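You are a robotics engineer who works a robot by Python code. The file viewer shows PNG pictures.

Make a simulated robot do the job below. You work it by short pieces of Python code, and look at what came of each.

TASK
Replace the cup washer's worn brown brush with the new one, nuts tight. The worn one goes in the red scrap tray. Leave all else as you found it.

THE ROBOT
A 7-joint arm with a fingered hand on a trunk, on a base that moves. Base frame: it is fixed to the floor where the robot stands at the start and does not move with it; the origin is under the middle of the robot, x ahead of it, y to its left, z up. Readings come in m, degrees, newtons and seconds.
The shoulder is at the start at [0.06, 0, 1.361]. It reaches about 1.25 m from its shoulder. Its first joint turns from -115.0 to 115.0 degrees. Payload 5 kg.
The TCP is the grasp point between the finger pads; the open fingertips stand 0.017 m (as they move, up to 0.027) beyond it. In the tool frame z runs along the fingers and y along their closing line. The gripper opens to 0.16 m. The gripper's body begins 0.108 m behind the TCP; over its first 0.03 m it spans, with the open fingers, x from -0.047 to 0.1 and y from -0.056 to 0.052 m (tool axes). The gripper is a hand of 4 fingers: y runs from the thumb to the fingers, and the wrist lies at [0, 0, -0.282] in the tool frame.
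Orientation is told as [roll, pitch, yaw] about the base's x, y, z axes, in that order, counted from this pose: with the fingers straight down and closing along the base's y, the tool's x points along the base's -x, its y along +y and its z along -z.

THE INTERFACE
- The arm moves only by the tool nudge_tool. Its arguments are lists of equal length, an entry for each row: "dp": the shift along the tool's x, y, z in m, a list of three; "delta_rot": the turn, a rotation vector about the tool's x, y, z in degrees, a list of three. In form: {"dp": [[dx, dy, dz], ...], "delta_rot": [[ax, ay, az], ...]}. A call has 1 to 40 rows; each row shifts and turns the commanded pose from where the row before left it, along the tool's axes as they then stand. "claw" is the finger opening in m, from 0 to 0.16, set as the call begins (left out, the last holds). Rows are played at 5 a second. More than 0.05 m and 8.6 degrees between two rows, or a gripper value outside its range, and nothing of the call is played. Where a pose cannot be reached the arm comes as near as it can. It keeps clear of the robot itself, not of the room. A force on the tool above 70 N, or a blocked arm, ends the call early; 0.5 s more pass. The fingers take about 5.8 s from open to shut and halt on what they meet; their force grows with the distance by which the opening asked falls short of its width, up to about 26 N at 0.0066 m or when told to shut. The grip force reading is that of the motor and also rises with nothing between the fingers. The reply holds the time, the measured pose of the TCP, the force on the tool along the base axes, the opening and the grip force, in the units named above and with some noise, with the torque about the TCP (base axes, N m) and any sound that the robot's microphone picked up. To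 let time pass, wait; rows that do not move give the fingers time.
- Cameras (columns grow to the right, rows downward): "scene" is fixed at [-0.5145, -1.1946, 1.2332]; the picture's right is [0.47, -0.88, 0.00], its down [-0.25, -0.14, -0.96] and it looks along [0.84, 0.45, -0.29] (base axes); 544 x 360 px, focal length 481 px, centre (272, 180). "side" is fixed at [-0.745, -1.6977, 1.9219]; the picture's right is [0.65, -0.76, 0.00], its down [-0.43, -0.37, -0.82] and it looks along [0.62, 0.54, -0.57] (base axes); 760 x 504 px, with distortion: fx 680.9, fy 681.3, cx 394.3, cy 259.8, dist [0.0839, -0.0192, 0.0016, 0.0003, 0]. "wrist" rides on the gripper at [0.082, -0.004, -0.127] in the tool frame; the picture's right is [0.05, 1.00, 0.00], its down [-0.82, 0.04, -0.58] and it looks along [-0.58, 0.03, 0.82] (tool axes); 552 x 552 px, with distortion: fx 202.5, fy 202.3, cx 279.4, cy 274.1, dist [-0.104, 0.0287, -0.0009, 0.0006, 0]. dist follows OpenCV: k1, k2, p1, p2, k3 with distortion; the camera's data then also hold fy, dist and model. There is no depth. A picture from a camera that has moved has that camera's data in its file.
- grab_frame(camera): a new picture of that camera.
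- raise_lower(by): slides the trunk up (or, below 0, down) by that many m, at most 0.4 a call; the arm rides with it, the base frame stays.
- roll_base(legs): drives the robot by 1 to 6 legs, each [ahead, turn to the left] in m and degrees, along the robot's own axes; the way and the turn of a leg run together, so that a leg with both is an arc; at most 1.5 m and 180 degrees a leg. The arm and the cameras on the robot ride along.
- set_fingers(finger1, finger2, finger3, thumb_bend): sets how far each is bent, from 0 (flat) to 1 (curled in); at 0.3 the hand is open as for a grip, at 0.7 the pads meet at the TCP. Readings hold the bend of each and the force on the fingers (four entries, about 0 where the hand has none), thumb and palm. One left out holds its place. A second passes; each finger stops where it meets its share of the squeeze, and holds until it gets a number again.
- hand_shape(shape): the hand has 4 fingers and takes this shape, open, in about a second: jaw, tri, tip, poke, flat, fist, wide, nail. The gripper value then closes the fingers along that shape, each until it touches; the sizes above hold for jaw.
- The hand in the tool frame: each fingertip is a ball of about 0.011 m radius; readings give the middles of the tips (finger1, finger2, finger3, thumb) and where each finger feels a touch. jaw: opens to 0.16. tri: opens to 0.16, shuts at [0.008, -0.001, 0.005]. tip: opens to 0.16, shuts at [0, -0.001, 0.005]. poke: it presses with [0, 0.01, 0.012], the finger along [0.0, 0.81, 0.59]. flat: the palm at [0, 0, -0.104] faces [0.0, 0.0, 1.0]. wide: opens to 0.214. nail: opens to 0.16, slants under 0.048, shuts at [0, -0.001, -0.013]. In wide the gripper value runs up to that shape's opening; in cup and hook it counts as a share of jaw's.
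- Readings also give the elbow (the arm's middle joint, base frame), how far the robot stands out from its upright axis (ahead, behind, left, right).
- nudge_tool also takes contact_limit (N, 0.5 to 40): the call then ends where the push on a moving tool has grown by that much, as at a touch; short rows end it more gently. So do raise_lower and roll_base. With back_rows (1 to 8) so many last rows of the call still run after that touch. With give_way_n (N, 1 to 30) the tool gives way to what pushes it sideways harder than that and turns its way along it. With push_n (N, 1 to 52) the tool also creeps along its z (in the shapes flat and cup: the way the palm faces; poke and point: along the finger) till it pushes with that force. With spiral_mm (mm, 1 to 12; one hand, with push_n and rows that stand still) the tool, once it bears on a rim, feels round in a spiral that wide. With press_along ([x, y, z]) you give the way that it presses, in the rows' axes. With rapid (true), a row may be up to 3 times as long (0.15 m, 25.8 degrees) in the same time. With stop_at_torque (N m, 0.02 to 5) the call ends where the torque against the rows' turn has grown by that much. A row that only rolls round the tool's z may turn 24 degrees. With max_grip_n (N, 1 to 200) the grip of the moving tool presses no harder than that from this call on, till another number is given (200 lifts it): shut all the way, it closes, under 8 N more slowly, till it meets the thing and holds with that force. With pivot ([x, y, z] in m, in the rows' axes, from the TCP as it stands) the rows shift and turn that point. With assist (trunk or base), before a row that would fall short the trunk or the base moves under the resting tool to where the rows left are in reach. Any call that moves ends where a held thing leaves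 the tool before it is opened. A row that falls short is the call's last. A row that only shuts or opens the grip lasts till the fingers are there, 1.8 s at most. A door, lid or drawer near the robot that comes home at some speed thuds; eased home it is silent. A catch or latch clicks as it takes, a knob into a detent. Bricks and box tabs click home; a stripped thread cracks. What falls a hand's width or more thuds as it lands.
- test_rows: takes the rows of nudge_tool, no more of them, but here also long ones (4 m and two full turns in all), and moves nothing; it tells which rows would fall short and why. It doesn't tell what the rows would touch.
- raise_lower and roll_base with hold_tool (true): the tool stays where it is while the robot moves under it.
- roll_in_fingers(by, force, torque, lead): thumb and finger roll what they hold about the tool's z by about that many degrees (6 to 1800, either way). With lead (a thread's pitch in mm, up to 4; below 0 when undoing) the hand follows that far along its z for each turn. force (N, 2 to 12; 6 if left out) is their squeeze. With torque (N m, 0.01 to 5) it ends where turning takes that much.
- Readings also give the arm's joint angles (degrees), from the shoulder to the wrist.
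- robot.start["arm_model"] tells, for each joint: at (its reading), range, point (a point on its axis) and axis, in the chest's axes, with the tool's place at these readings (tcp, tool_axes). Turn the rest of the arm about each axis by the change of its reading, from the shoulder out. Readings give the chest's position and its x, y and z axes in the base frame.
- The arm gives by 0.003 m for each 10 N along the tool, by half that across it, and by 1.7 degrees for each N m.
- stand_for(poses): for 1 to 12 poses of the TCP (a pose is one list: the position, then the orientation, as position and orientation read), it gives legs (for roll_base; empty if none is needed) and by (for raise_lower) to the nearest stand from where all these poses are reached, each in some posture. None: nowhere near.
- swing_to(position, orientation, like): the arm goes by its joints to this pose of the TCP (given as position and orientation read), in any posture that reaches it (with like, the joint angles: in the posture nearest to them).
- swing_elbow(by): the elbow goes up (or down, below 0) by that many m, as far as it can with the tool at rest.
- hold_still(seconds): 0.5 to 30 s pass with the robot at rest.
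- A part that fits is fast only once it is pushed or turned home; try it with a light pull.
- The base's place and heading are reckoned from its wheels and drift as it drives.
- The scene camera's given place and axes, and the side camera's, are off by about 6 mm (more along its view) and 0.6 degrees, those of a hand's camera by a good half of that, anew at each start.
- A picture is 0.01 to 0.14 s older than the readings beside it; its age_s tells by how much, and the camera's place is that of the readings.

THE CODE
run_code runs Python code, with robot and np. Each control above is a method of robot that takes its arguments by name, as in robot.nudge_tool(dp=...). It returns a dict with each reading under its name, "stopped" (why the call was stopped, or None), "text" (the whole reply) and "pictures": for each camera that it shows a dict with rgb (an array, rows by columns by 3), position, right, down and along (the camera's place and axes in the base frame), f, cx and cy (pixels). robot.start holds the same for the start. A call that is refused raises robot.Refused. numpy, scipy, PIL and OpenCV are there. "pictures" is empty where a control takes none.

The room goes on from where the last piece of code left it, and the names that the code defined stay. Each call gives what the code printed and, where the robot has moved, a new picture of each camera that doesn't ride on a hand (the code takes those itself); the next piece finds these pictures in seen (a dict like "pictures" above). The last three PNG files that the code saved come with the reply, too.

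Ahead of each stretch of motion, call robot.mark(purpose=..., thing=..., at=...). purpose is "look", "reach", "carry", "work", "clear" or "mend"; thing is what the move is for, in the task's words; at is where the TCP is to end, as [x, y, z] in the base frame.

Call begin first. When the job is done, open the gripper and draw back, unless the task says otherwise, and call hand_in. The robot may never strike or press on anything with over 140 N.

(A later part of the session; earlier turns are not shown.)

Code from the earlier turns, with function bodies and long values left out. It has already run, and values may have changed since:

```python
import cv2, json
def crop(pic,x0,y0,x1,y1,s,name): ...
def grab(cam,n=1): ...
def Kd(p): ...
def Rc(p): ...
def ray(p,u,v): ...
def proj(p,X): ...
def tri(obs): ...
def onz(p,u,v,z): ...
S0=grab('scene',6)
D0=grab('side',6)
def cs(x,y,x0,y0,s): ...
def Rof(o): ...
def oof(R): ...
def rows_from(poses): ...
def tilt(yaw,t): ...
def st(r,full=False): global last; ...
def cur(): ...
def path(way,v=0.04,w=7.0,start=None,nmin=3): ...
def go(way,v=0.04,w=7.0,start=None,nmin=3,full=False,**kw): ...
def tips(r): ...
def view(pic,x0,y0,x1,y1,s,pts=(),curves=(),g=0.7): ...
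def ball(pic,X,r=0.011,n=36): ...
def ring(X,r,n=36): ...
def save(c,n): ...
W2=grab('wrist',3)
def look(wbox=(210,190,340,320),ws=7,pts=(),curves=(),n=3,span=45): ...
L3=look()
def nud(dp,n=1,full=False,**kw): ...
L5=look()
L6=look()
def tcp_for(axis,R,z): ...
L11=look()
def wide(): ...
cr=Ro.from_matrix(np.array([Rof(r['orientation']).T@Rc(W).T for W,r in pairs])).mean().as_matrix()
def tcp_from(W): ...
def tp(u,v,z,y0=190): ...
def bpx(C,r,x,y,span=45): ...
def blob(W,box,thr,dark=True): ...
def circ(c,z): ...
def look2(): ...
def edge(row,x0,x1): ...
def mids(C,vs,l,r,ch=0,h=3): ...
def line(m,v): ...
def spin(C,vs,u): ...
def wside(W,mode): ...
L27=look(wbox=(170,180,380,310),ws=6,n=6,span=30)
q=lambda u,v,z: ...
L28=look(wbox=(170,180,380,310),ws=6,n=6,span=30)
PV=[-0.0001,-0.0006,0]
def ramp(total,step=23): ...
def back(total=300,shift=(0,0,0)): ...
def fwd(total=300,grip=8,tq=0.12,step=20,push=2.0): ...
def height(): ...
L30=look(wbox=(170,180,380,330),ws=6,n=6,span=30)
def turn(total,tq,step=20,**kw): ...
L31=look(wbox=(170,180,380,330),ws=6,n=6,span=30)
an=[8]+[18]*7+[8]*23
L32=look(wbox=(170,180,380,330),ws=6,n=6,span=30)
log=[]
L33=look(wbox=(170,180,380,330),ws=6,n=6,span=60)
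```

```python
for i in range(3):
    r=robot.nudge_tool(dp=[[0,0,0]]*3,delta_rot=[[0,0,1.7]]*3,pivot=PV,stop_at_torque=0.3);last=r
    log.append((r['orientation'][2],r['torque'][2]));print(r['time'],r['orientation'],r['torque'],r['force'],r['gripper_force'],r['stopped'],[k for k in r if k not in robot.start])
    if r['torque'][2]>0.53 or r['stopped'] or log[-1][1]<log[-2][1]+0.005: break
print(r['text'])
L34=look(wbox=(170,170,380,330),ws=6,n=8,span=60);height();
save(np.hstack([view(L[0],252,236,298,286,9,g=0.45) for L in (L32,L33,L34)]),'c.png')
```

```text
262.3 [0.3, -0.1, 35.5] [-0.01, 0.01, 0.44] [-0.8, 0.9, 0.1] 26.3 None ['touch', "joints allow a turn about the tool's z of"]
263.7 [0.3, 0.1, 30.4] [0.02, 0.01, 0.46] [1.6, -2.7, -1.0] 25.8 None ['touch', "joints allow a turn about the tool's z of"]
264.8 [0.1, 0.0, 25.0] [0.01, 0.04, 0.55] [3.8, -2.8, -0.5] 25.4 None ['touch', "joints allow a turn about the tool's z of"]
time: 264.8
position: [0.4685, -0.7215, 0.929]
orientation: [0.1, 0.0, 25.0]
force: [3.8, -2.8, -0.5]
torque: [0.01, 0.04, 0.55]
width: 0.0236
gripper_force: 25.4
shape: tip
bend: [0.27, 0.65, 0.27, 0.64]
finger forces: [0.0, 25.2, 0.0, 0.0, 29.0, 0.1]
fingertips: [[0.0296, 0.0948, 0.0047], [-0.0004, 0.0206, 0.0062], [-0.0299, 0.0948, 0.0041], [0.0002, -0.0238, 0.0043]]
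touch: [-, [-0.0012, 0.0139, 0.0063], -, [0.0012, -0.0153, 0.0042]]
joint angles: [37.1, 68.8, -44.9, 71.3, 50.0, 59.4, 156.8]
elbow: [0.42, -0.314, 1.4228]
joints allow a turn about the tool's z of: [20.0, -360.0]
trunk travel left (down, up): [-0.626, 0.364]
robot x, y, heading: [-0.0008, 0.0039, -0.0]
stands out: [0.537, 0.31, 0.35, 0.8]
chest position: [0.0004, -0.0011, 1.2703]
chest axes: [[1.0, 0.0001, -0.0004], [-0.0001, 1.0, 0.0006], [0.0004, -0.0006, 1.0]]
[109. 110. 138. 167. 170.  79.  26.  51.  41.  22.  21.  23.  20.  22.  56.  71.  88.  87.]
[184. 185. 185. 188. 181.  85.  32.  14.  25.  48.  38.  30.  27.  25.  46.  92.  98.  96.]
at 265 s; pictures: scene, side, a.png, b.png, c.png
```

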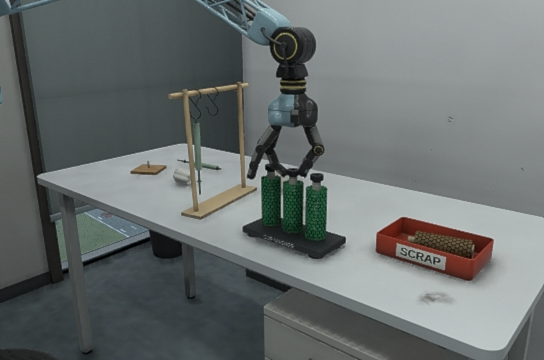

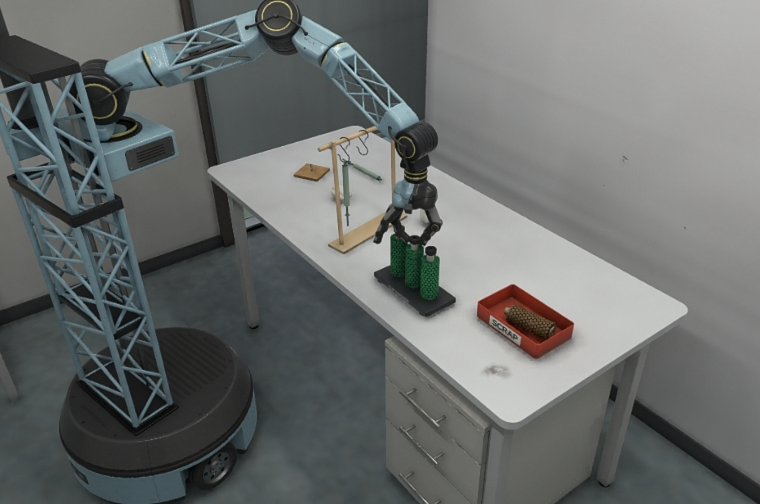

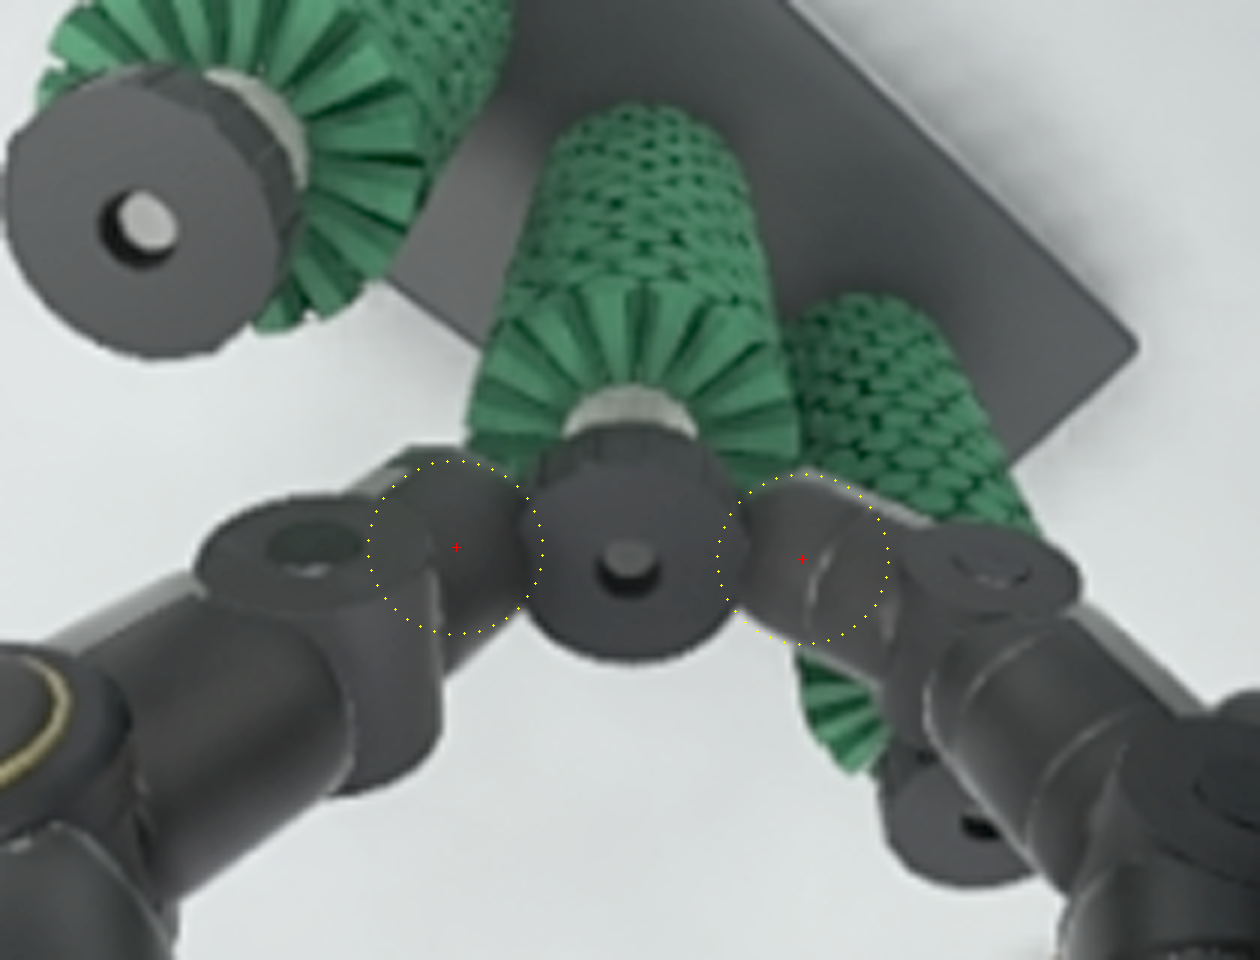

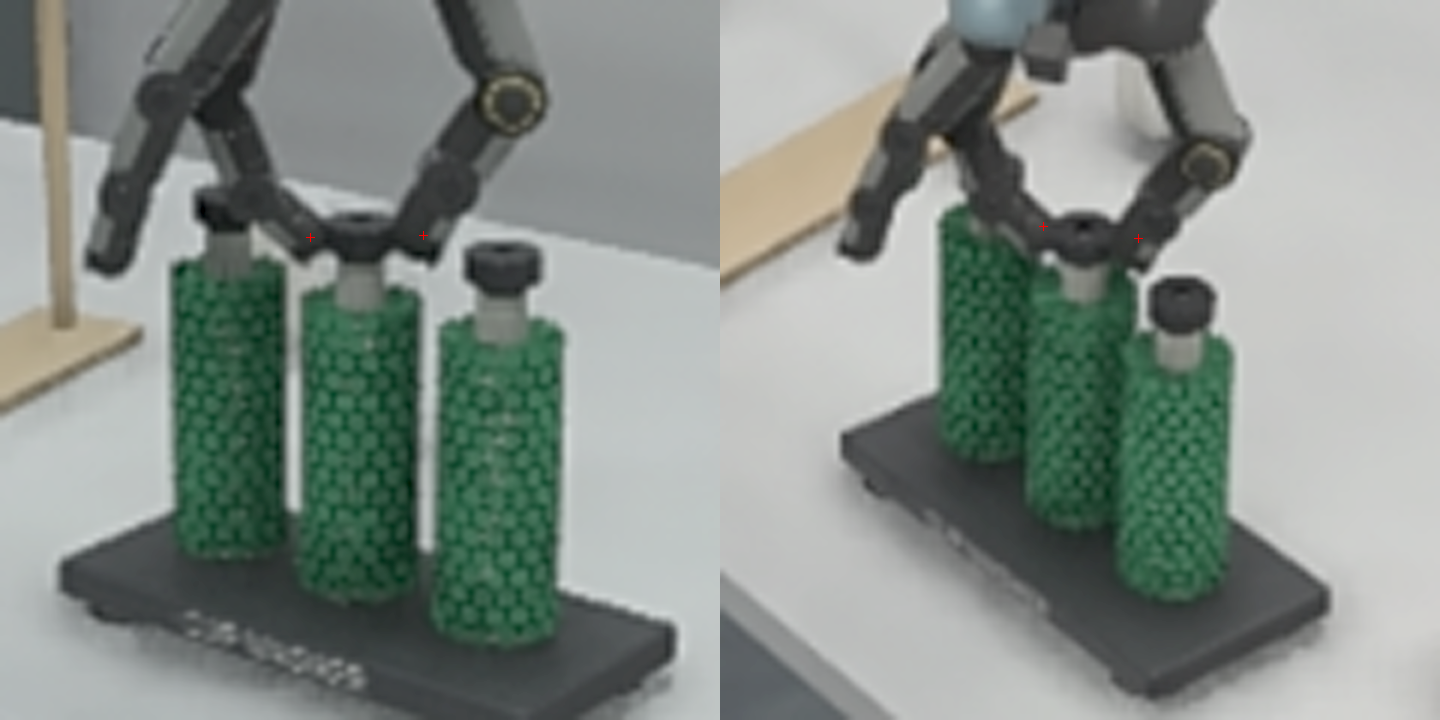

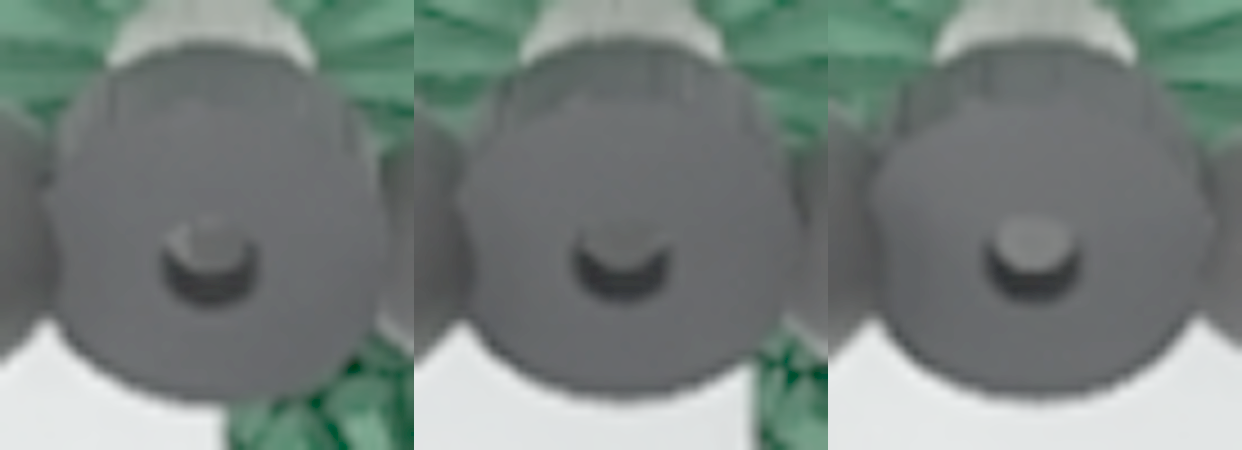

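```python
from scipy.optimize import least_squares
from scipy.ndimage import gaussian_filter
NP={'R':[0.4549,-0.7875,0.93],'M':[0.4682,-0.7223,0.93],'L':[0.4815,-0.6571,0.93]}
def depth(W,k,rs=0.0032,rh=0.004):
    R=Rc(W).T@cr.T;X=np.array(NP[k])+R@np.array([0.0005,-0.0031,0])
    u=np.round(proj(W,X)[0]).astype(int);dist=np.linalg.norm(X-W['position']);h=int(np.ceil(202*0.0075/dist));s=4
    g=(np.arange((2*h+1)*s)+.5)/s-.5-h;U,V=np.meshgrid(u[0]+g,u[1]+g);K,dd=Kd(W)
    n=cv2.undistortPoints(np.c_[U.ravel(),V.ravel()][:,None,:],K,dd)[:,0];r=np.c_[n,np.ones(len(n))]@Rc(W);r=r/-r[:,2:]
    o=W['position'];im=W['rgb'][u[1]-h:u[1]+h+1,u[0]-h:u[0]+h+1].astype(float).mean(2)
    top=(o+r*(o[2]-0.93))[:,:2]-X[:2];sg=lambda x:1/(1+np.exp(np.clip(x/0.00006,-50,50)))
    def res(p):
        a=sg(np.linalg.norm(top-p[:2]/1000,axis=1)-rh);b=a*sg(np.linalg.norm(top+r[:,:2]*p[2]/1000-p[:2]/1000,axis=1)-rs)
        f=lambda m:gaussian_filter(m.reshape(U.shape),abs(p[3])*s).reshape(2*h+1,s,2*h+1,s).mean((1,3)).ravel()
        A=np.c_[np.ones(im.size),f(a),f(b)];return A@np.linalg.lstsq(A,im.ravel(),rcond=None)[0]-im.ravel()
    best=min((least_squares(res,[x,y,3,0.5],diff_step=1e-2) for x in(-1.2,1.2) for y in(-1.2,1.2)),key=lambda q:q.cost)
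    return f"{k}: {best.x[2]:.2f} (rms {np.sqrt(2*best.cost/im.size):.1f})"
for nm,W,ks in (('W2',W2,'ML'),('L3',L3[0],'M'),('L5',L5[0],'M'),('L6',L6[0],'L'),('L11',L11[0],'R'),('L27',L27[0],'R'),('L28',L28[0],'R'),('L30',L30[0],'L'),('L31',L31[0],'ML'),('L32',L32[0],'ML'),('L33',L33[0],'RML'),('L34',L34[0],'RM')):
    print(nm,[depth(W,k) for k in ks])
```

```text
W2 ['M: 2.86 (rms 3.0)', 'L: 0.16 (rms 23.1)']
L3 ['M: 4.29 (rms 1.5)']
L5 ['M: 4.52 (rms 3.8)']
L6 ['L: 3.91 (rms 20.4)']
L11 ['R: 3.64 (rms 2.9)']
L27 ['R: 3.29 (rms 3.8)']
L28 ['R: 3.53 (rms 5.7)']
L30 ['L: 3.78 (rms 10.7)']
L31 ['M: 4.54 (rms 1.6)', 'L: 4.07 (rms 2.6)']
L32 ['M: 4.34 (rms 3.3)', 'L: 3.95 (rms 11.0)']
L33 ['R: 3.05 (rms 6.3)', 'M: 4.19 (rms 2.2)', 'L: 3.76 (rms 2.8)']
L34 ['R: 3.44 (rms 4.8)', 'M: 3.59 (rms 4.5)']
at 265 s; pictures: none, as the robot has not moved
```

```python
robot.mark(purpose='clear',thing="the nut",at=[0.468,-0.722,0.985])
st(robot.nudge_tool(dp=[[0,0,0]],delta_rot=[[0,0,0]],claw=0.038))
print(last['finger forces'])
if max(last['finger forces'])<1:
    st(robot.nudge_tool(dp=[[0,0,-s] for s in (0.006,0.012,0.016,0.014,0.008)],delta_rot=[[0,0,0]]*5))
    L35=look(wbox=(170,150,380,320),ws=6,n=12,span=60)
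    W=L35[0];Wl=dict(W);Wl['rgb']=255*(W['rgb']/255.)**2.2
    print([depth(W,k) for k in 'RML'],[depth(Wl,k) for k in 'RML'])
    height()
    save(np.vstack([np.hstack([view(C,258,158,332,196,9) for C in (S0,L35[1])]),np.hstack([view(C,378,218,452,268,9) for C in (D0,L35[2])])]),'c.png')
```

```text
{'time': 267.6, 'position': [0.4684, -0.7214, 0.9289], 'orientation': [0.3, 0.0, 24.4], 'force': [0.7, -0.1, 0.2], 'torque': [0.0, 0.0, -0.01], 'width': 0.038, 'gripper_force': 0.1, 'stopped': None} {'mean force': [-0.05, 0.06, -0.39], "joints allow a turn about the tool's z of": [20.0, -360.0]}
[0.1, 0.1, 0.1, 0.1, 0.1, 0.0]
{'time': 269.0, 'position': [0.4682, -0.7207, 0.9854], 'orientation': [0.2, 0.0, 24.4], 'force': [-0.4, 0.8, 0.2], 'torque': [0.02, -0.01, -0.02], 'width': 0.038, 'gripper_force': 0.0, 'stopped': None} {"joints allow a turn about the tool's z of": [20.0, -360.0]}
['R: 2.73 (rms 6.7)', 'M: 2.72 (rms 2.7)', 'L: -8.00 (rms 4.7)'] ['R: 0.49 (rms 7.5)', 'M: 4.12 (rms 3.6)', 'L: -9.49 (rms 1.5)']
[109. 110. 140. 172. 177.  82.  28.  53.  43.  26.  25.  26.  24.  25.  63.  74.  84.  86.]
[185. 186. 187. 189. 178.  88.  44.  17.  24.  46.  43.  31.  30.  26.  51.  95.  98.  97.]
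at 269 s; pictures: scene, side, a.png, b.png, c.png
```

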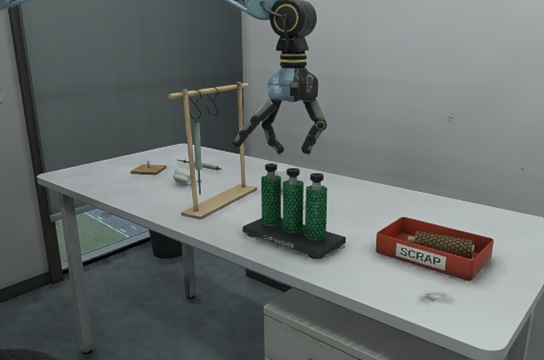

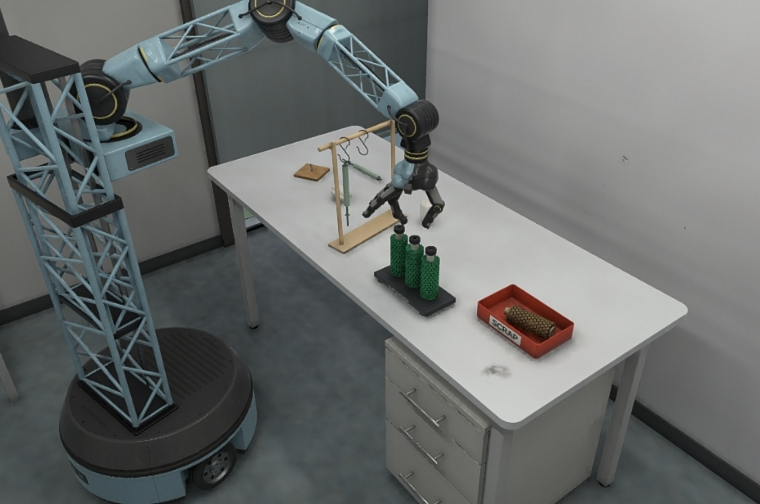

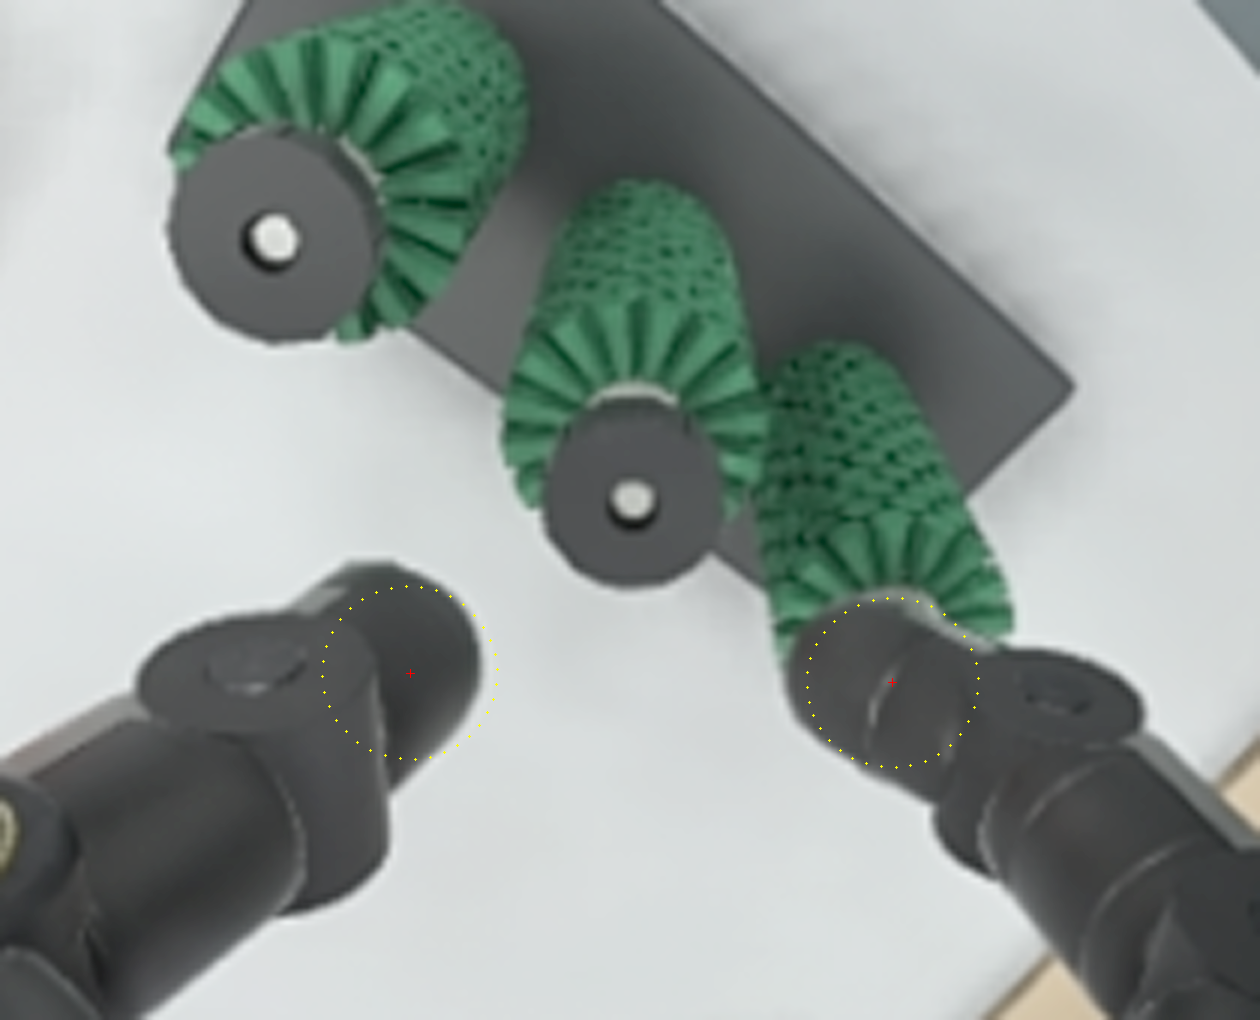

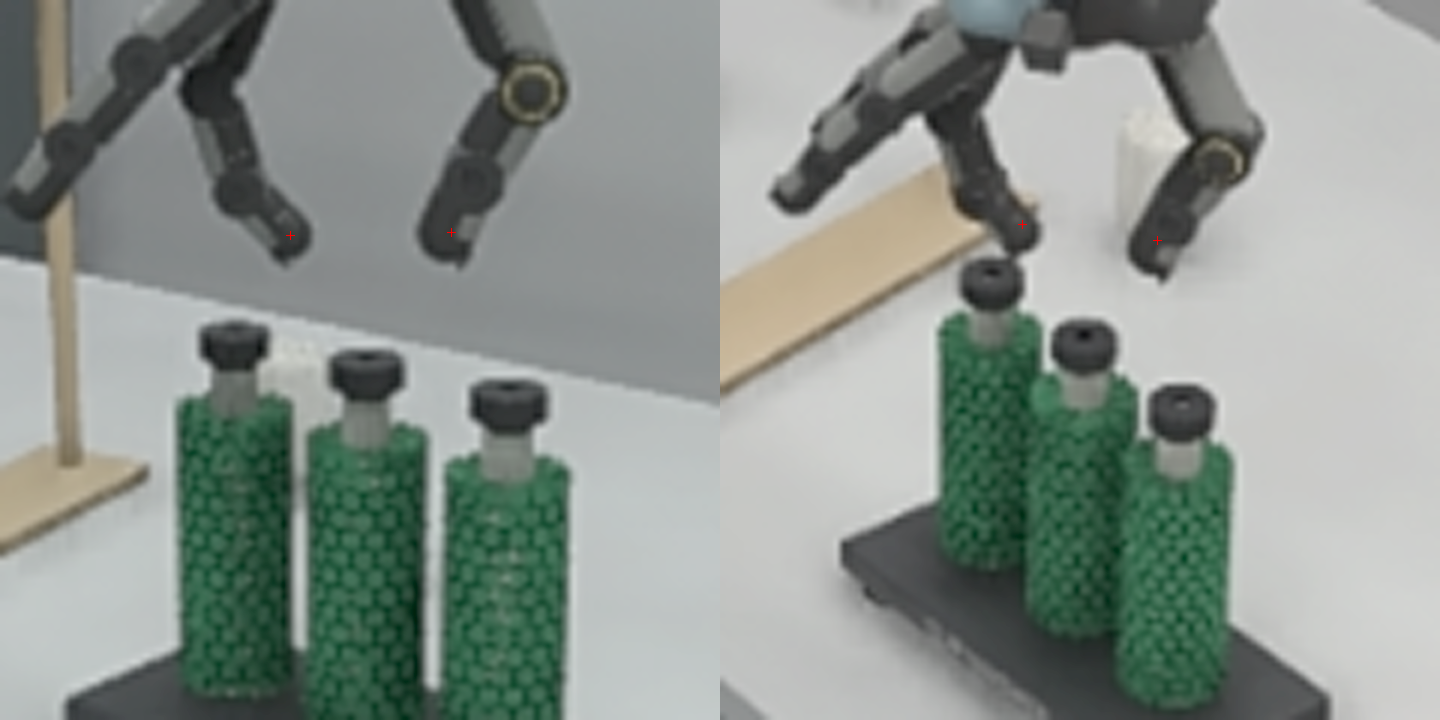

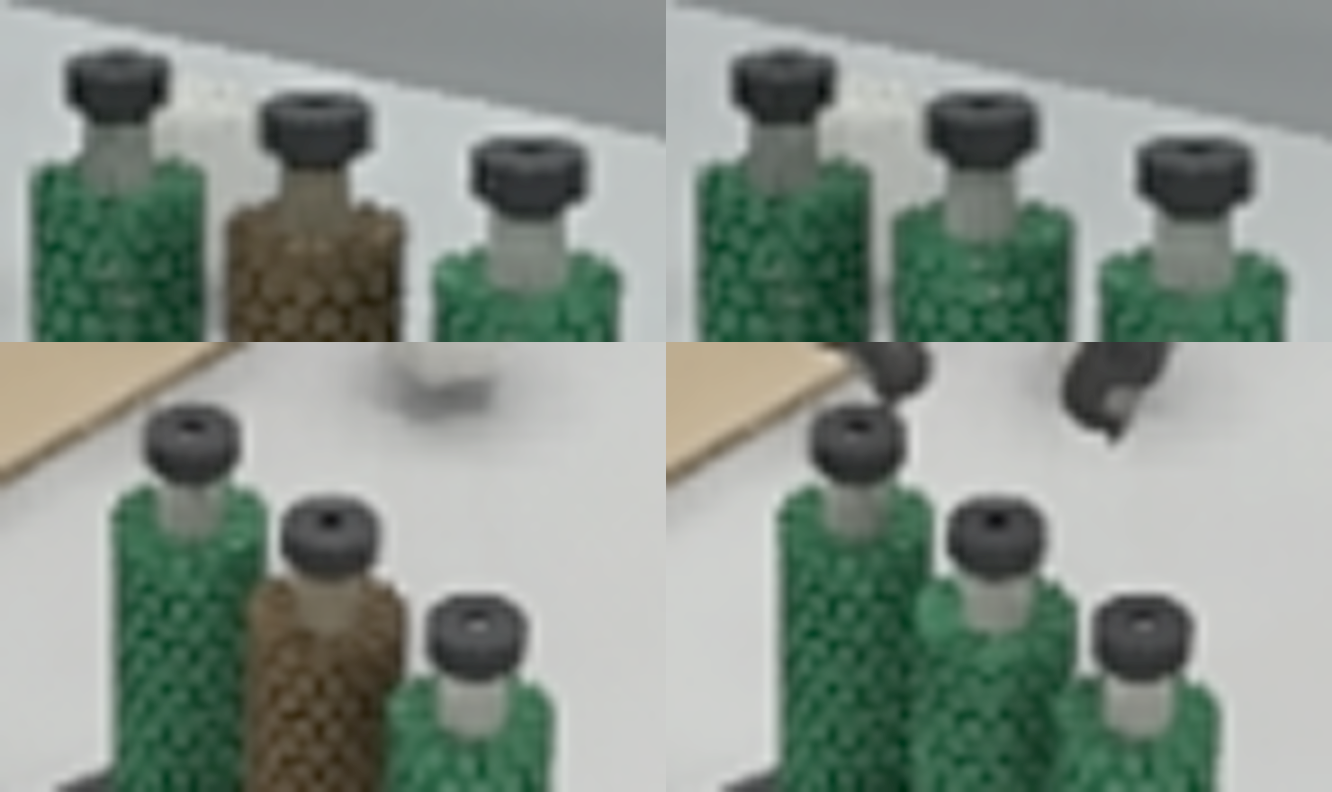

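```python
robot.mark(purpose='clear',thing="the cup washer",at=[0.29,-0.66,1.08])
go([([0.43,-0.708,1.05],Rof([0,0,32])),([0.29,-0.66,1.08],Rof([0,0,55]))],v=0.028,w=6,claw=0.12)
SF=grab('scene',6);DF=grab('side',6)
save(np.vstack([view(C,270,100,600,380,3,g=1) for C in (D0,DF)]),'a.png')
df=np.abs(DF['rgb'].astype(float)*D0['rgb'][:,450:].mean()/DF['rgb'][:,450:].mean()-D0['rgb']).max(2)
save(cv2.resize(np.clip(df*4,0,255).astype(np.uint8)[100:380,270:600],None,fx=3,fy=3),'b.png')
```

```text
{'time': 271.9, 'position': [0.2908, -0.6598, 1.0788], 'orientation': [-0.5, -0.3, 55.0], 'force': [-0.5, 0.1, 0.2], 'torque': [-0.01, 0.0, 0.02], 'width': 0.1173, 'gripper_force': 0.0, 'stopped': None} {"joints allow a turn about the tool's z of": [70.0, -350.0]}
at 272 s; pictures: scene, side, a.png, b.png
```

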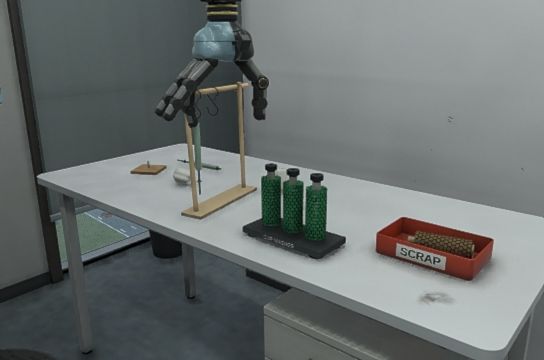

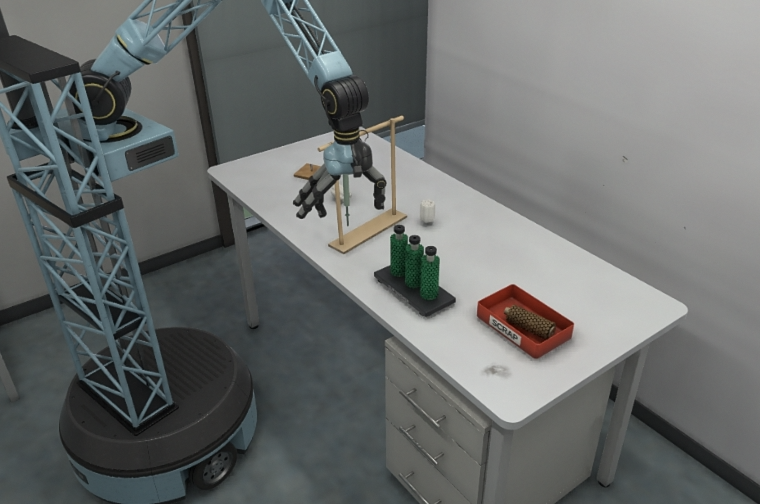

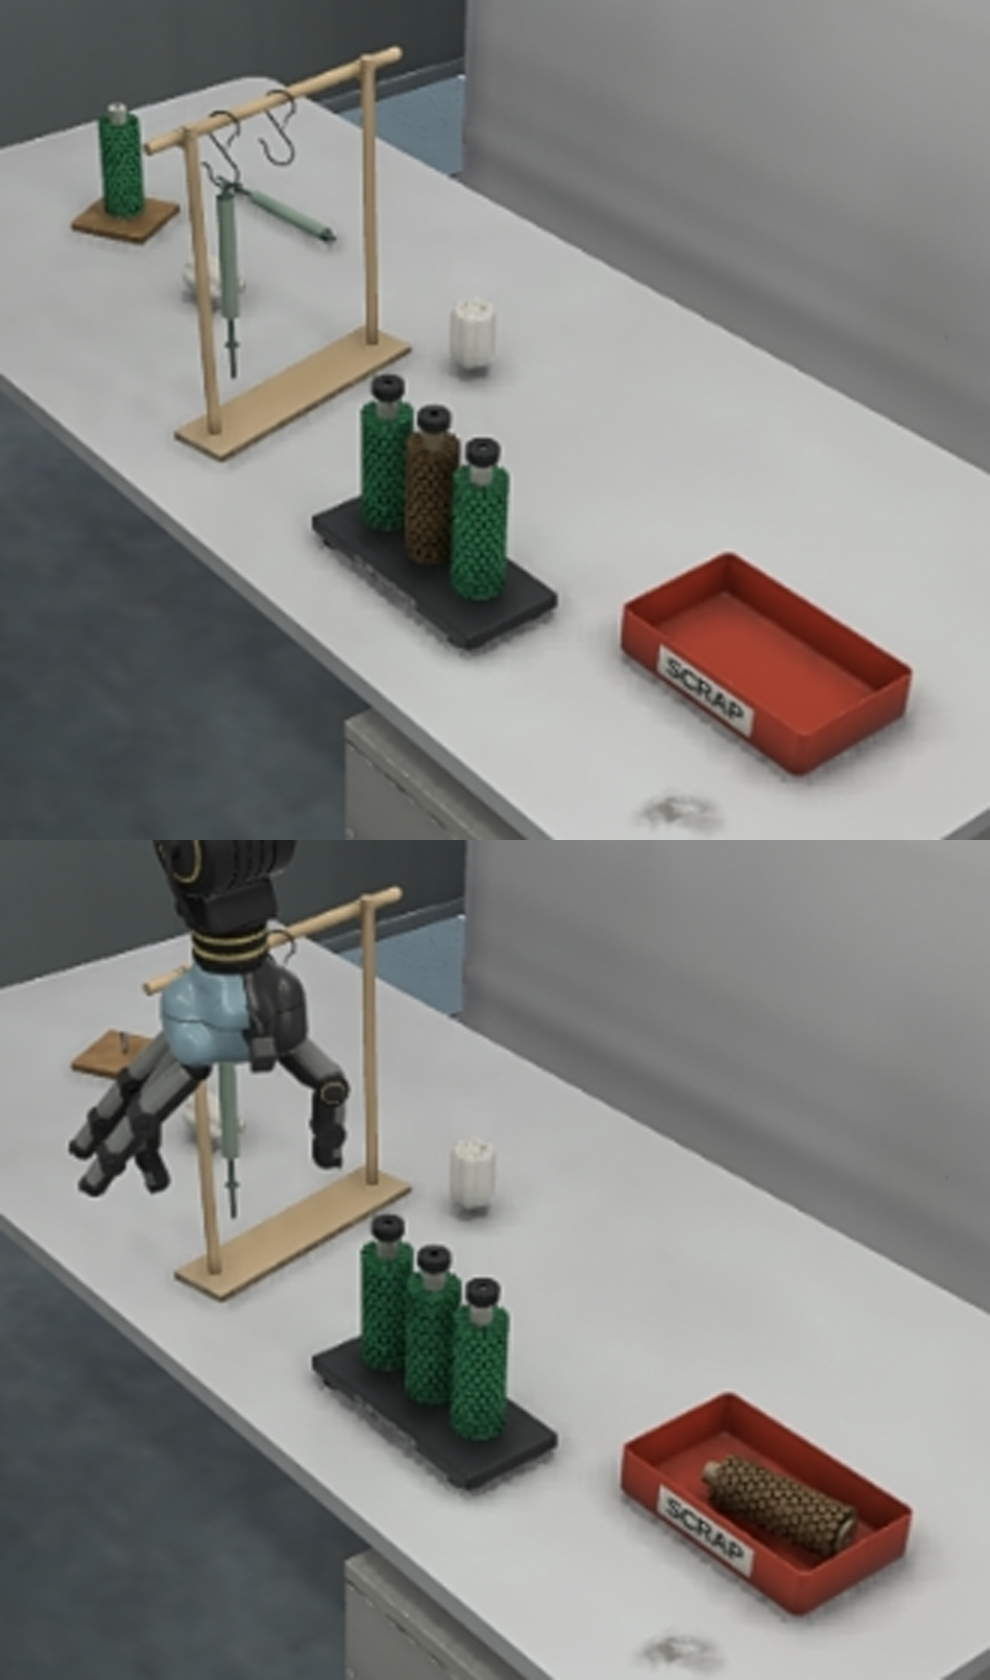

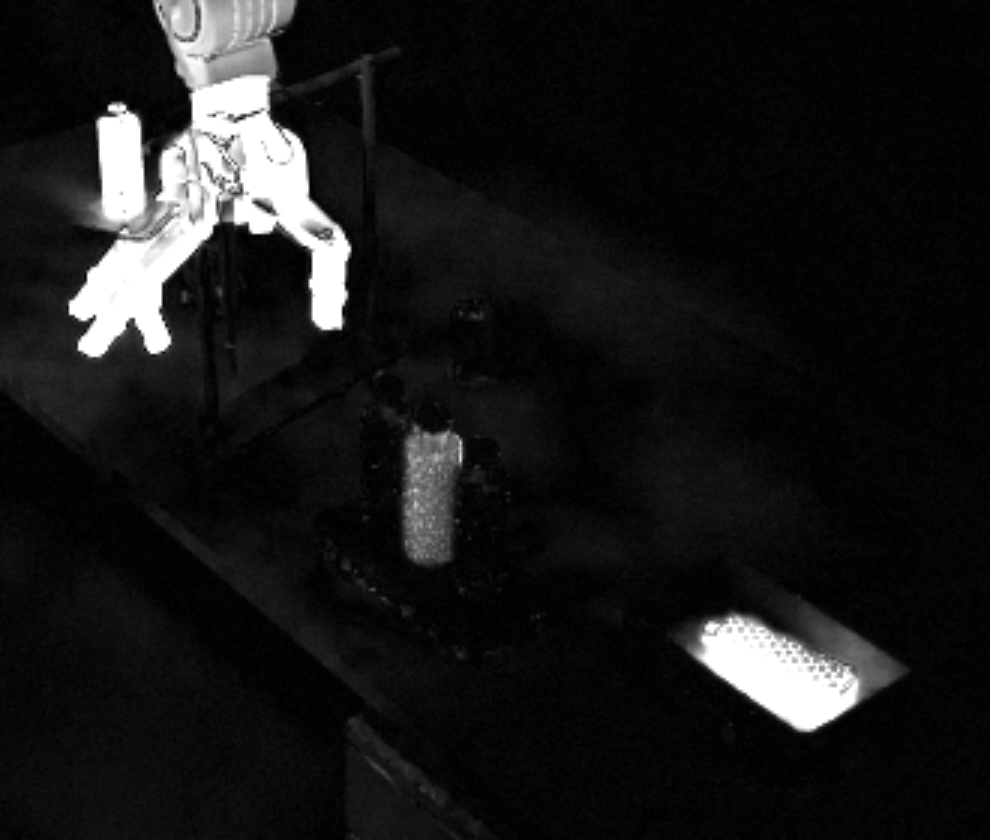

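Request:
hand_in()

```text
Handed in.
```

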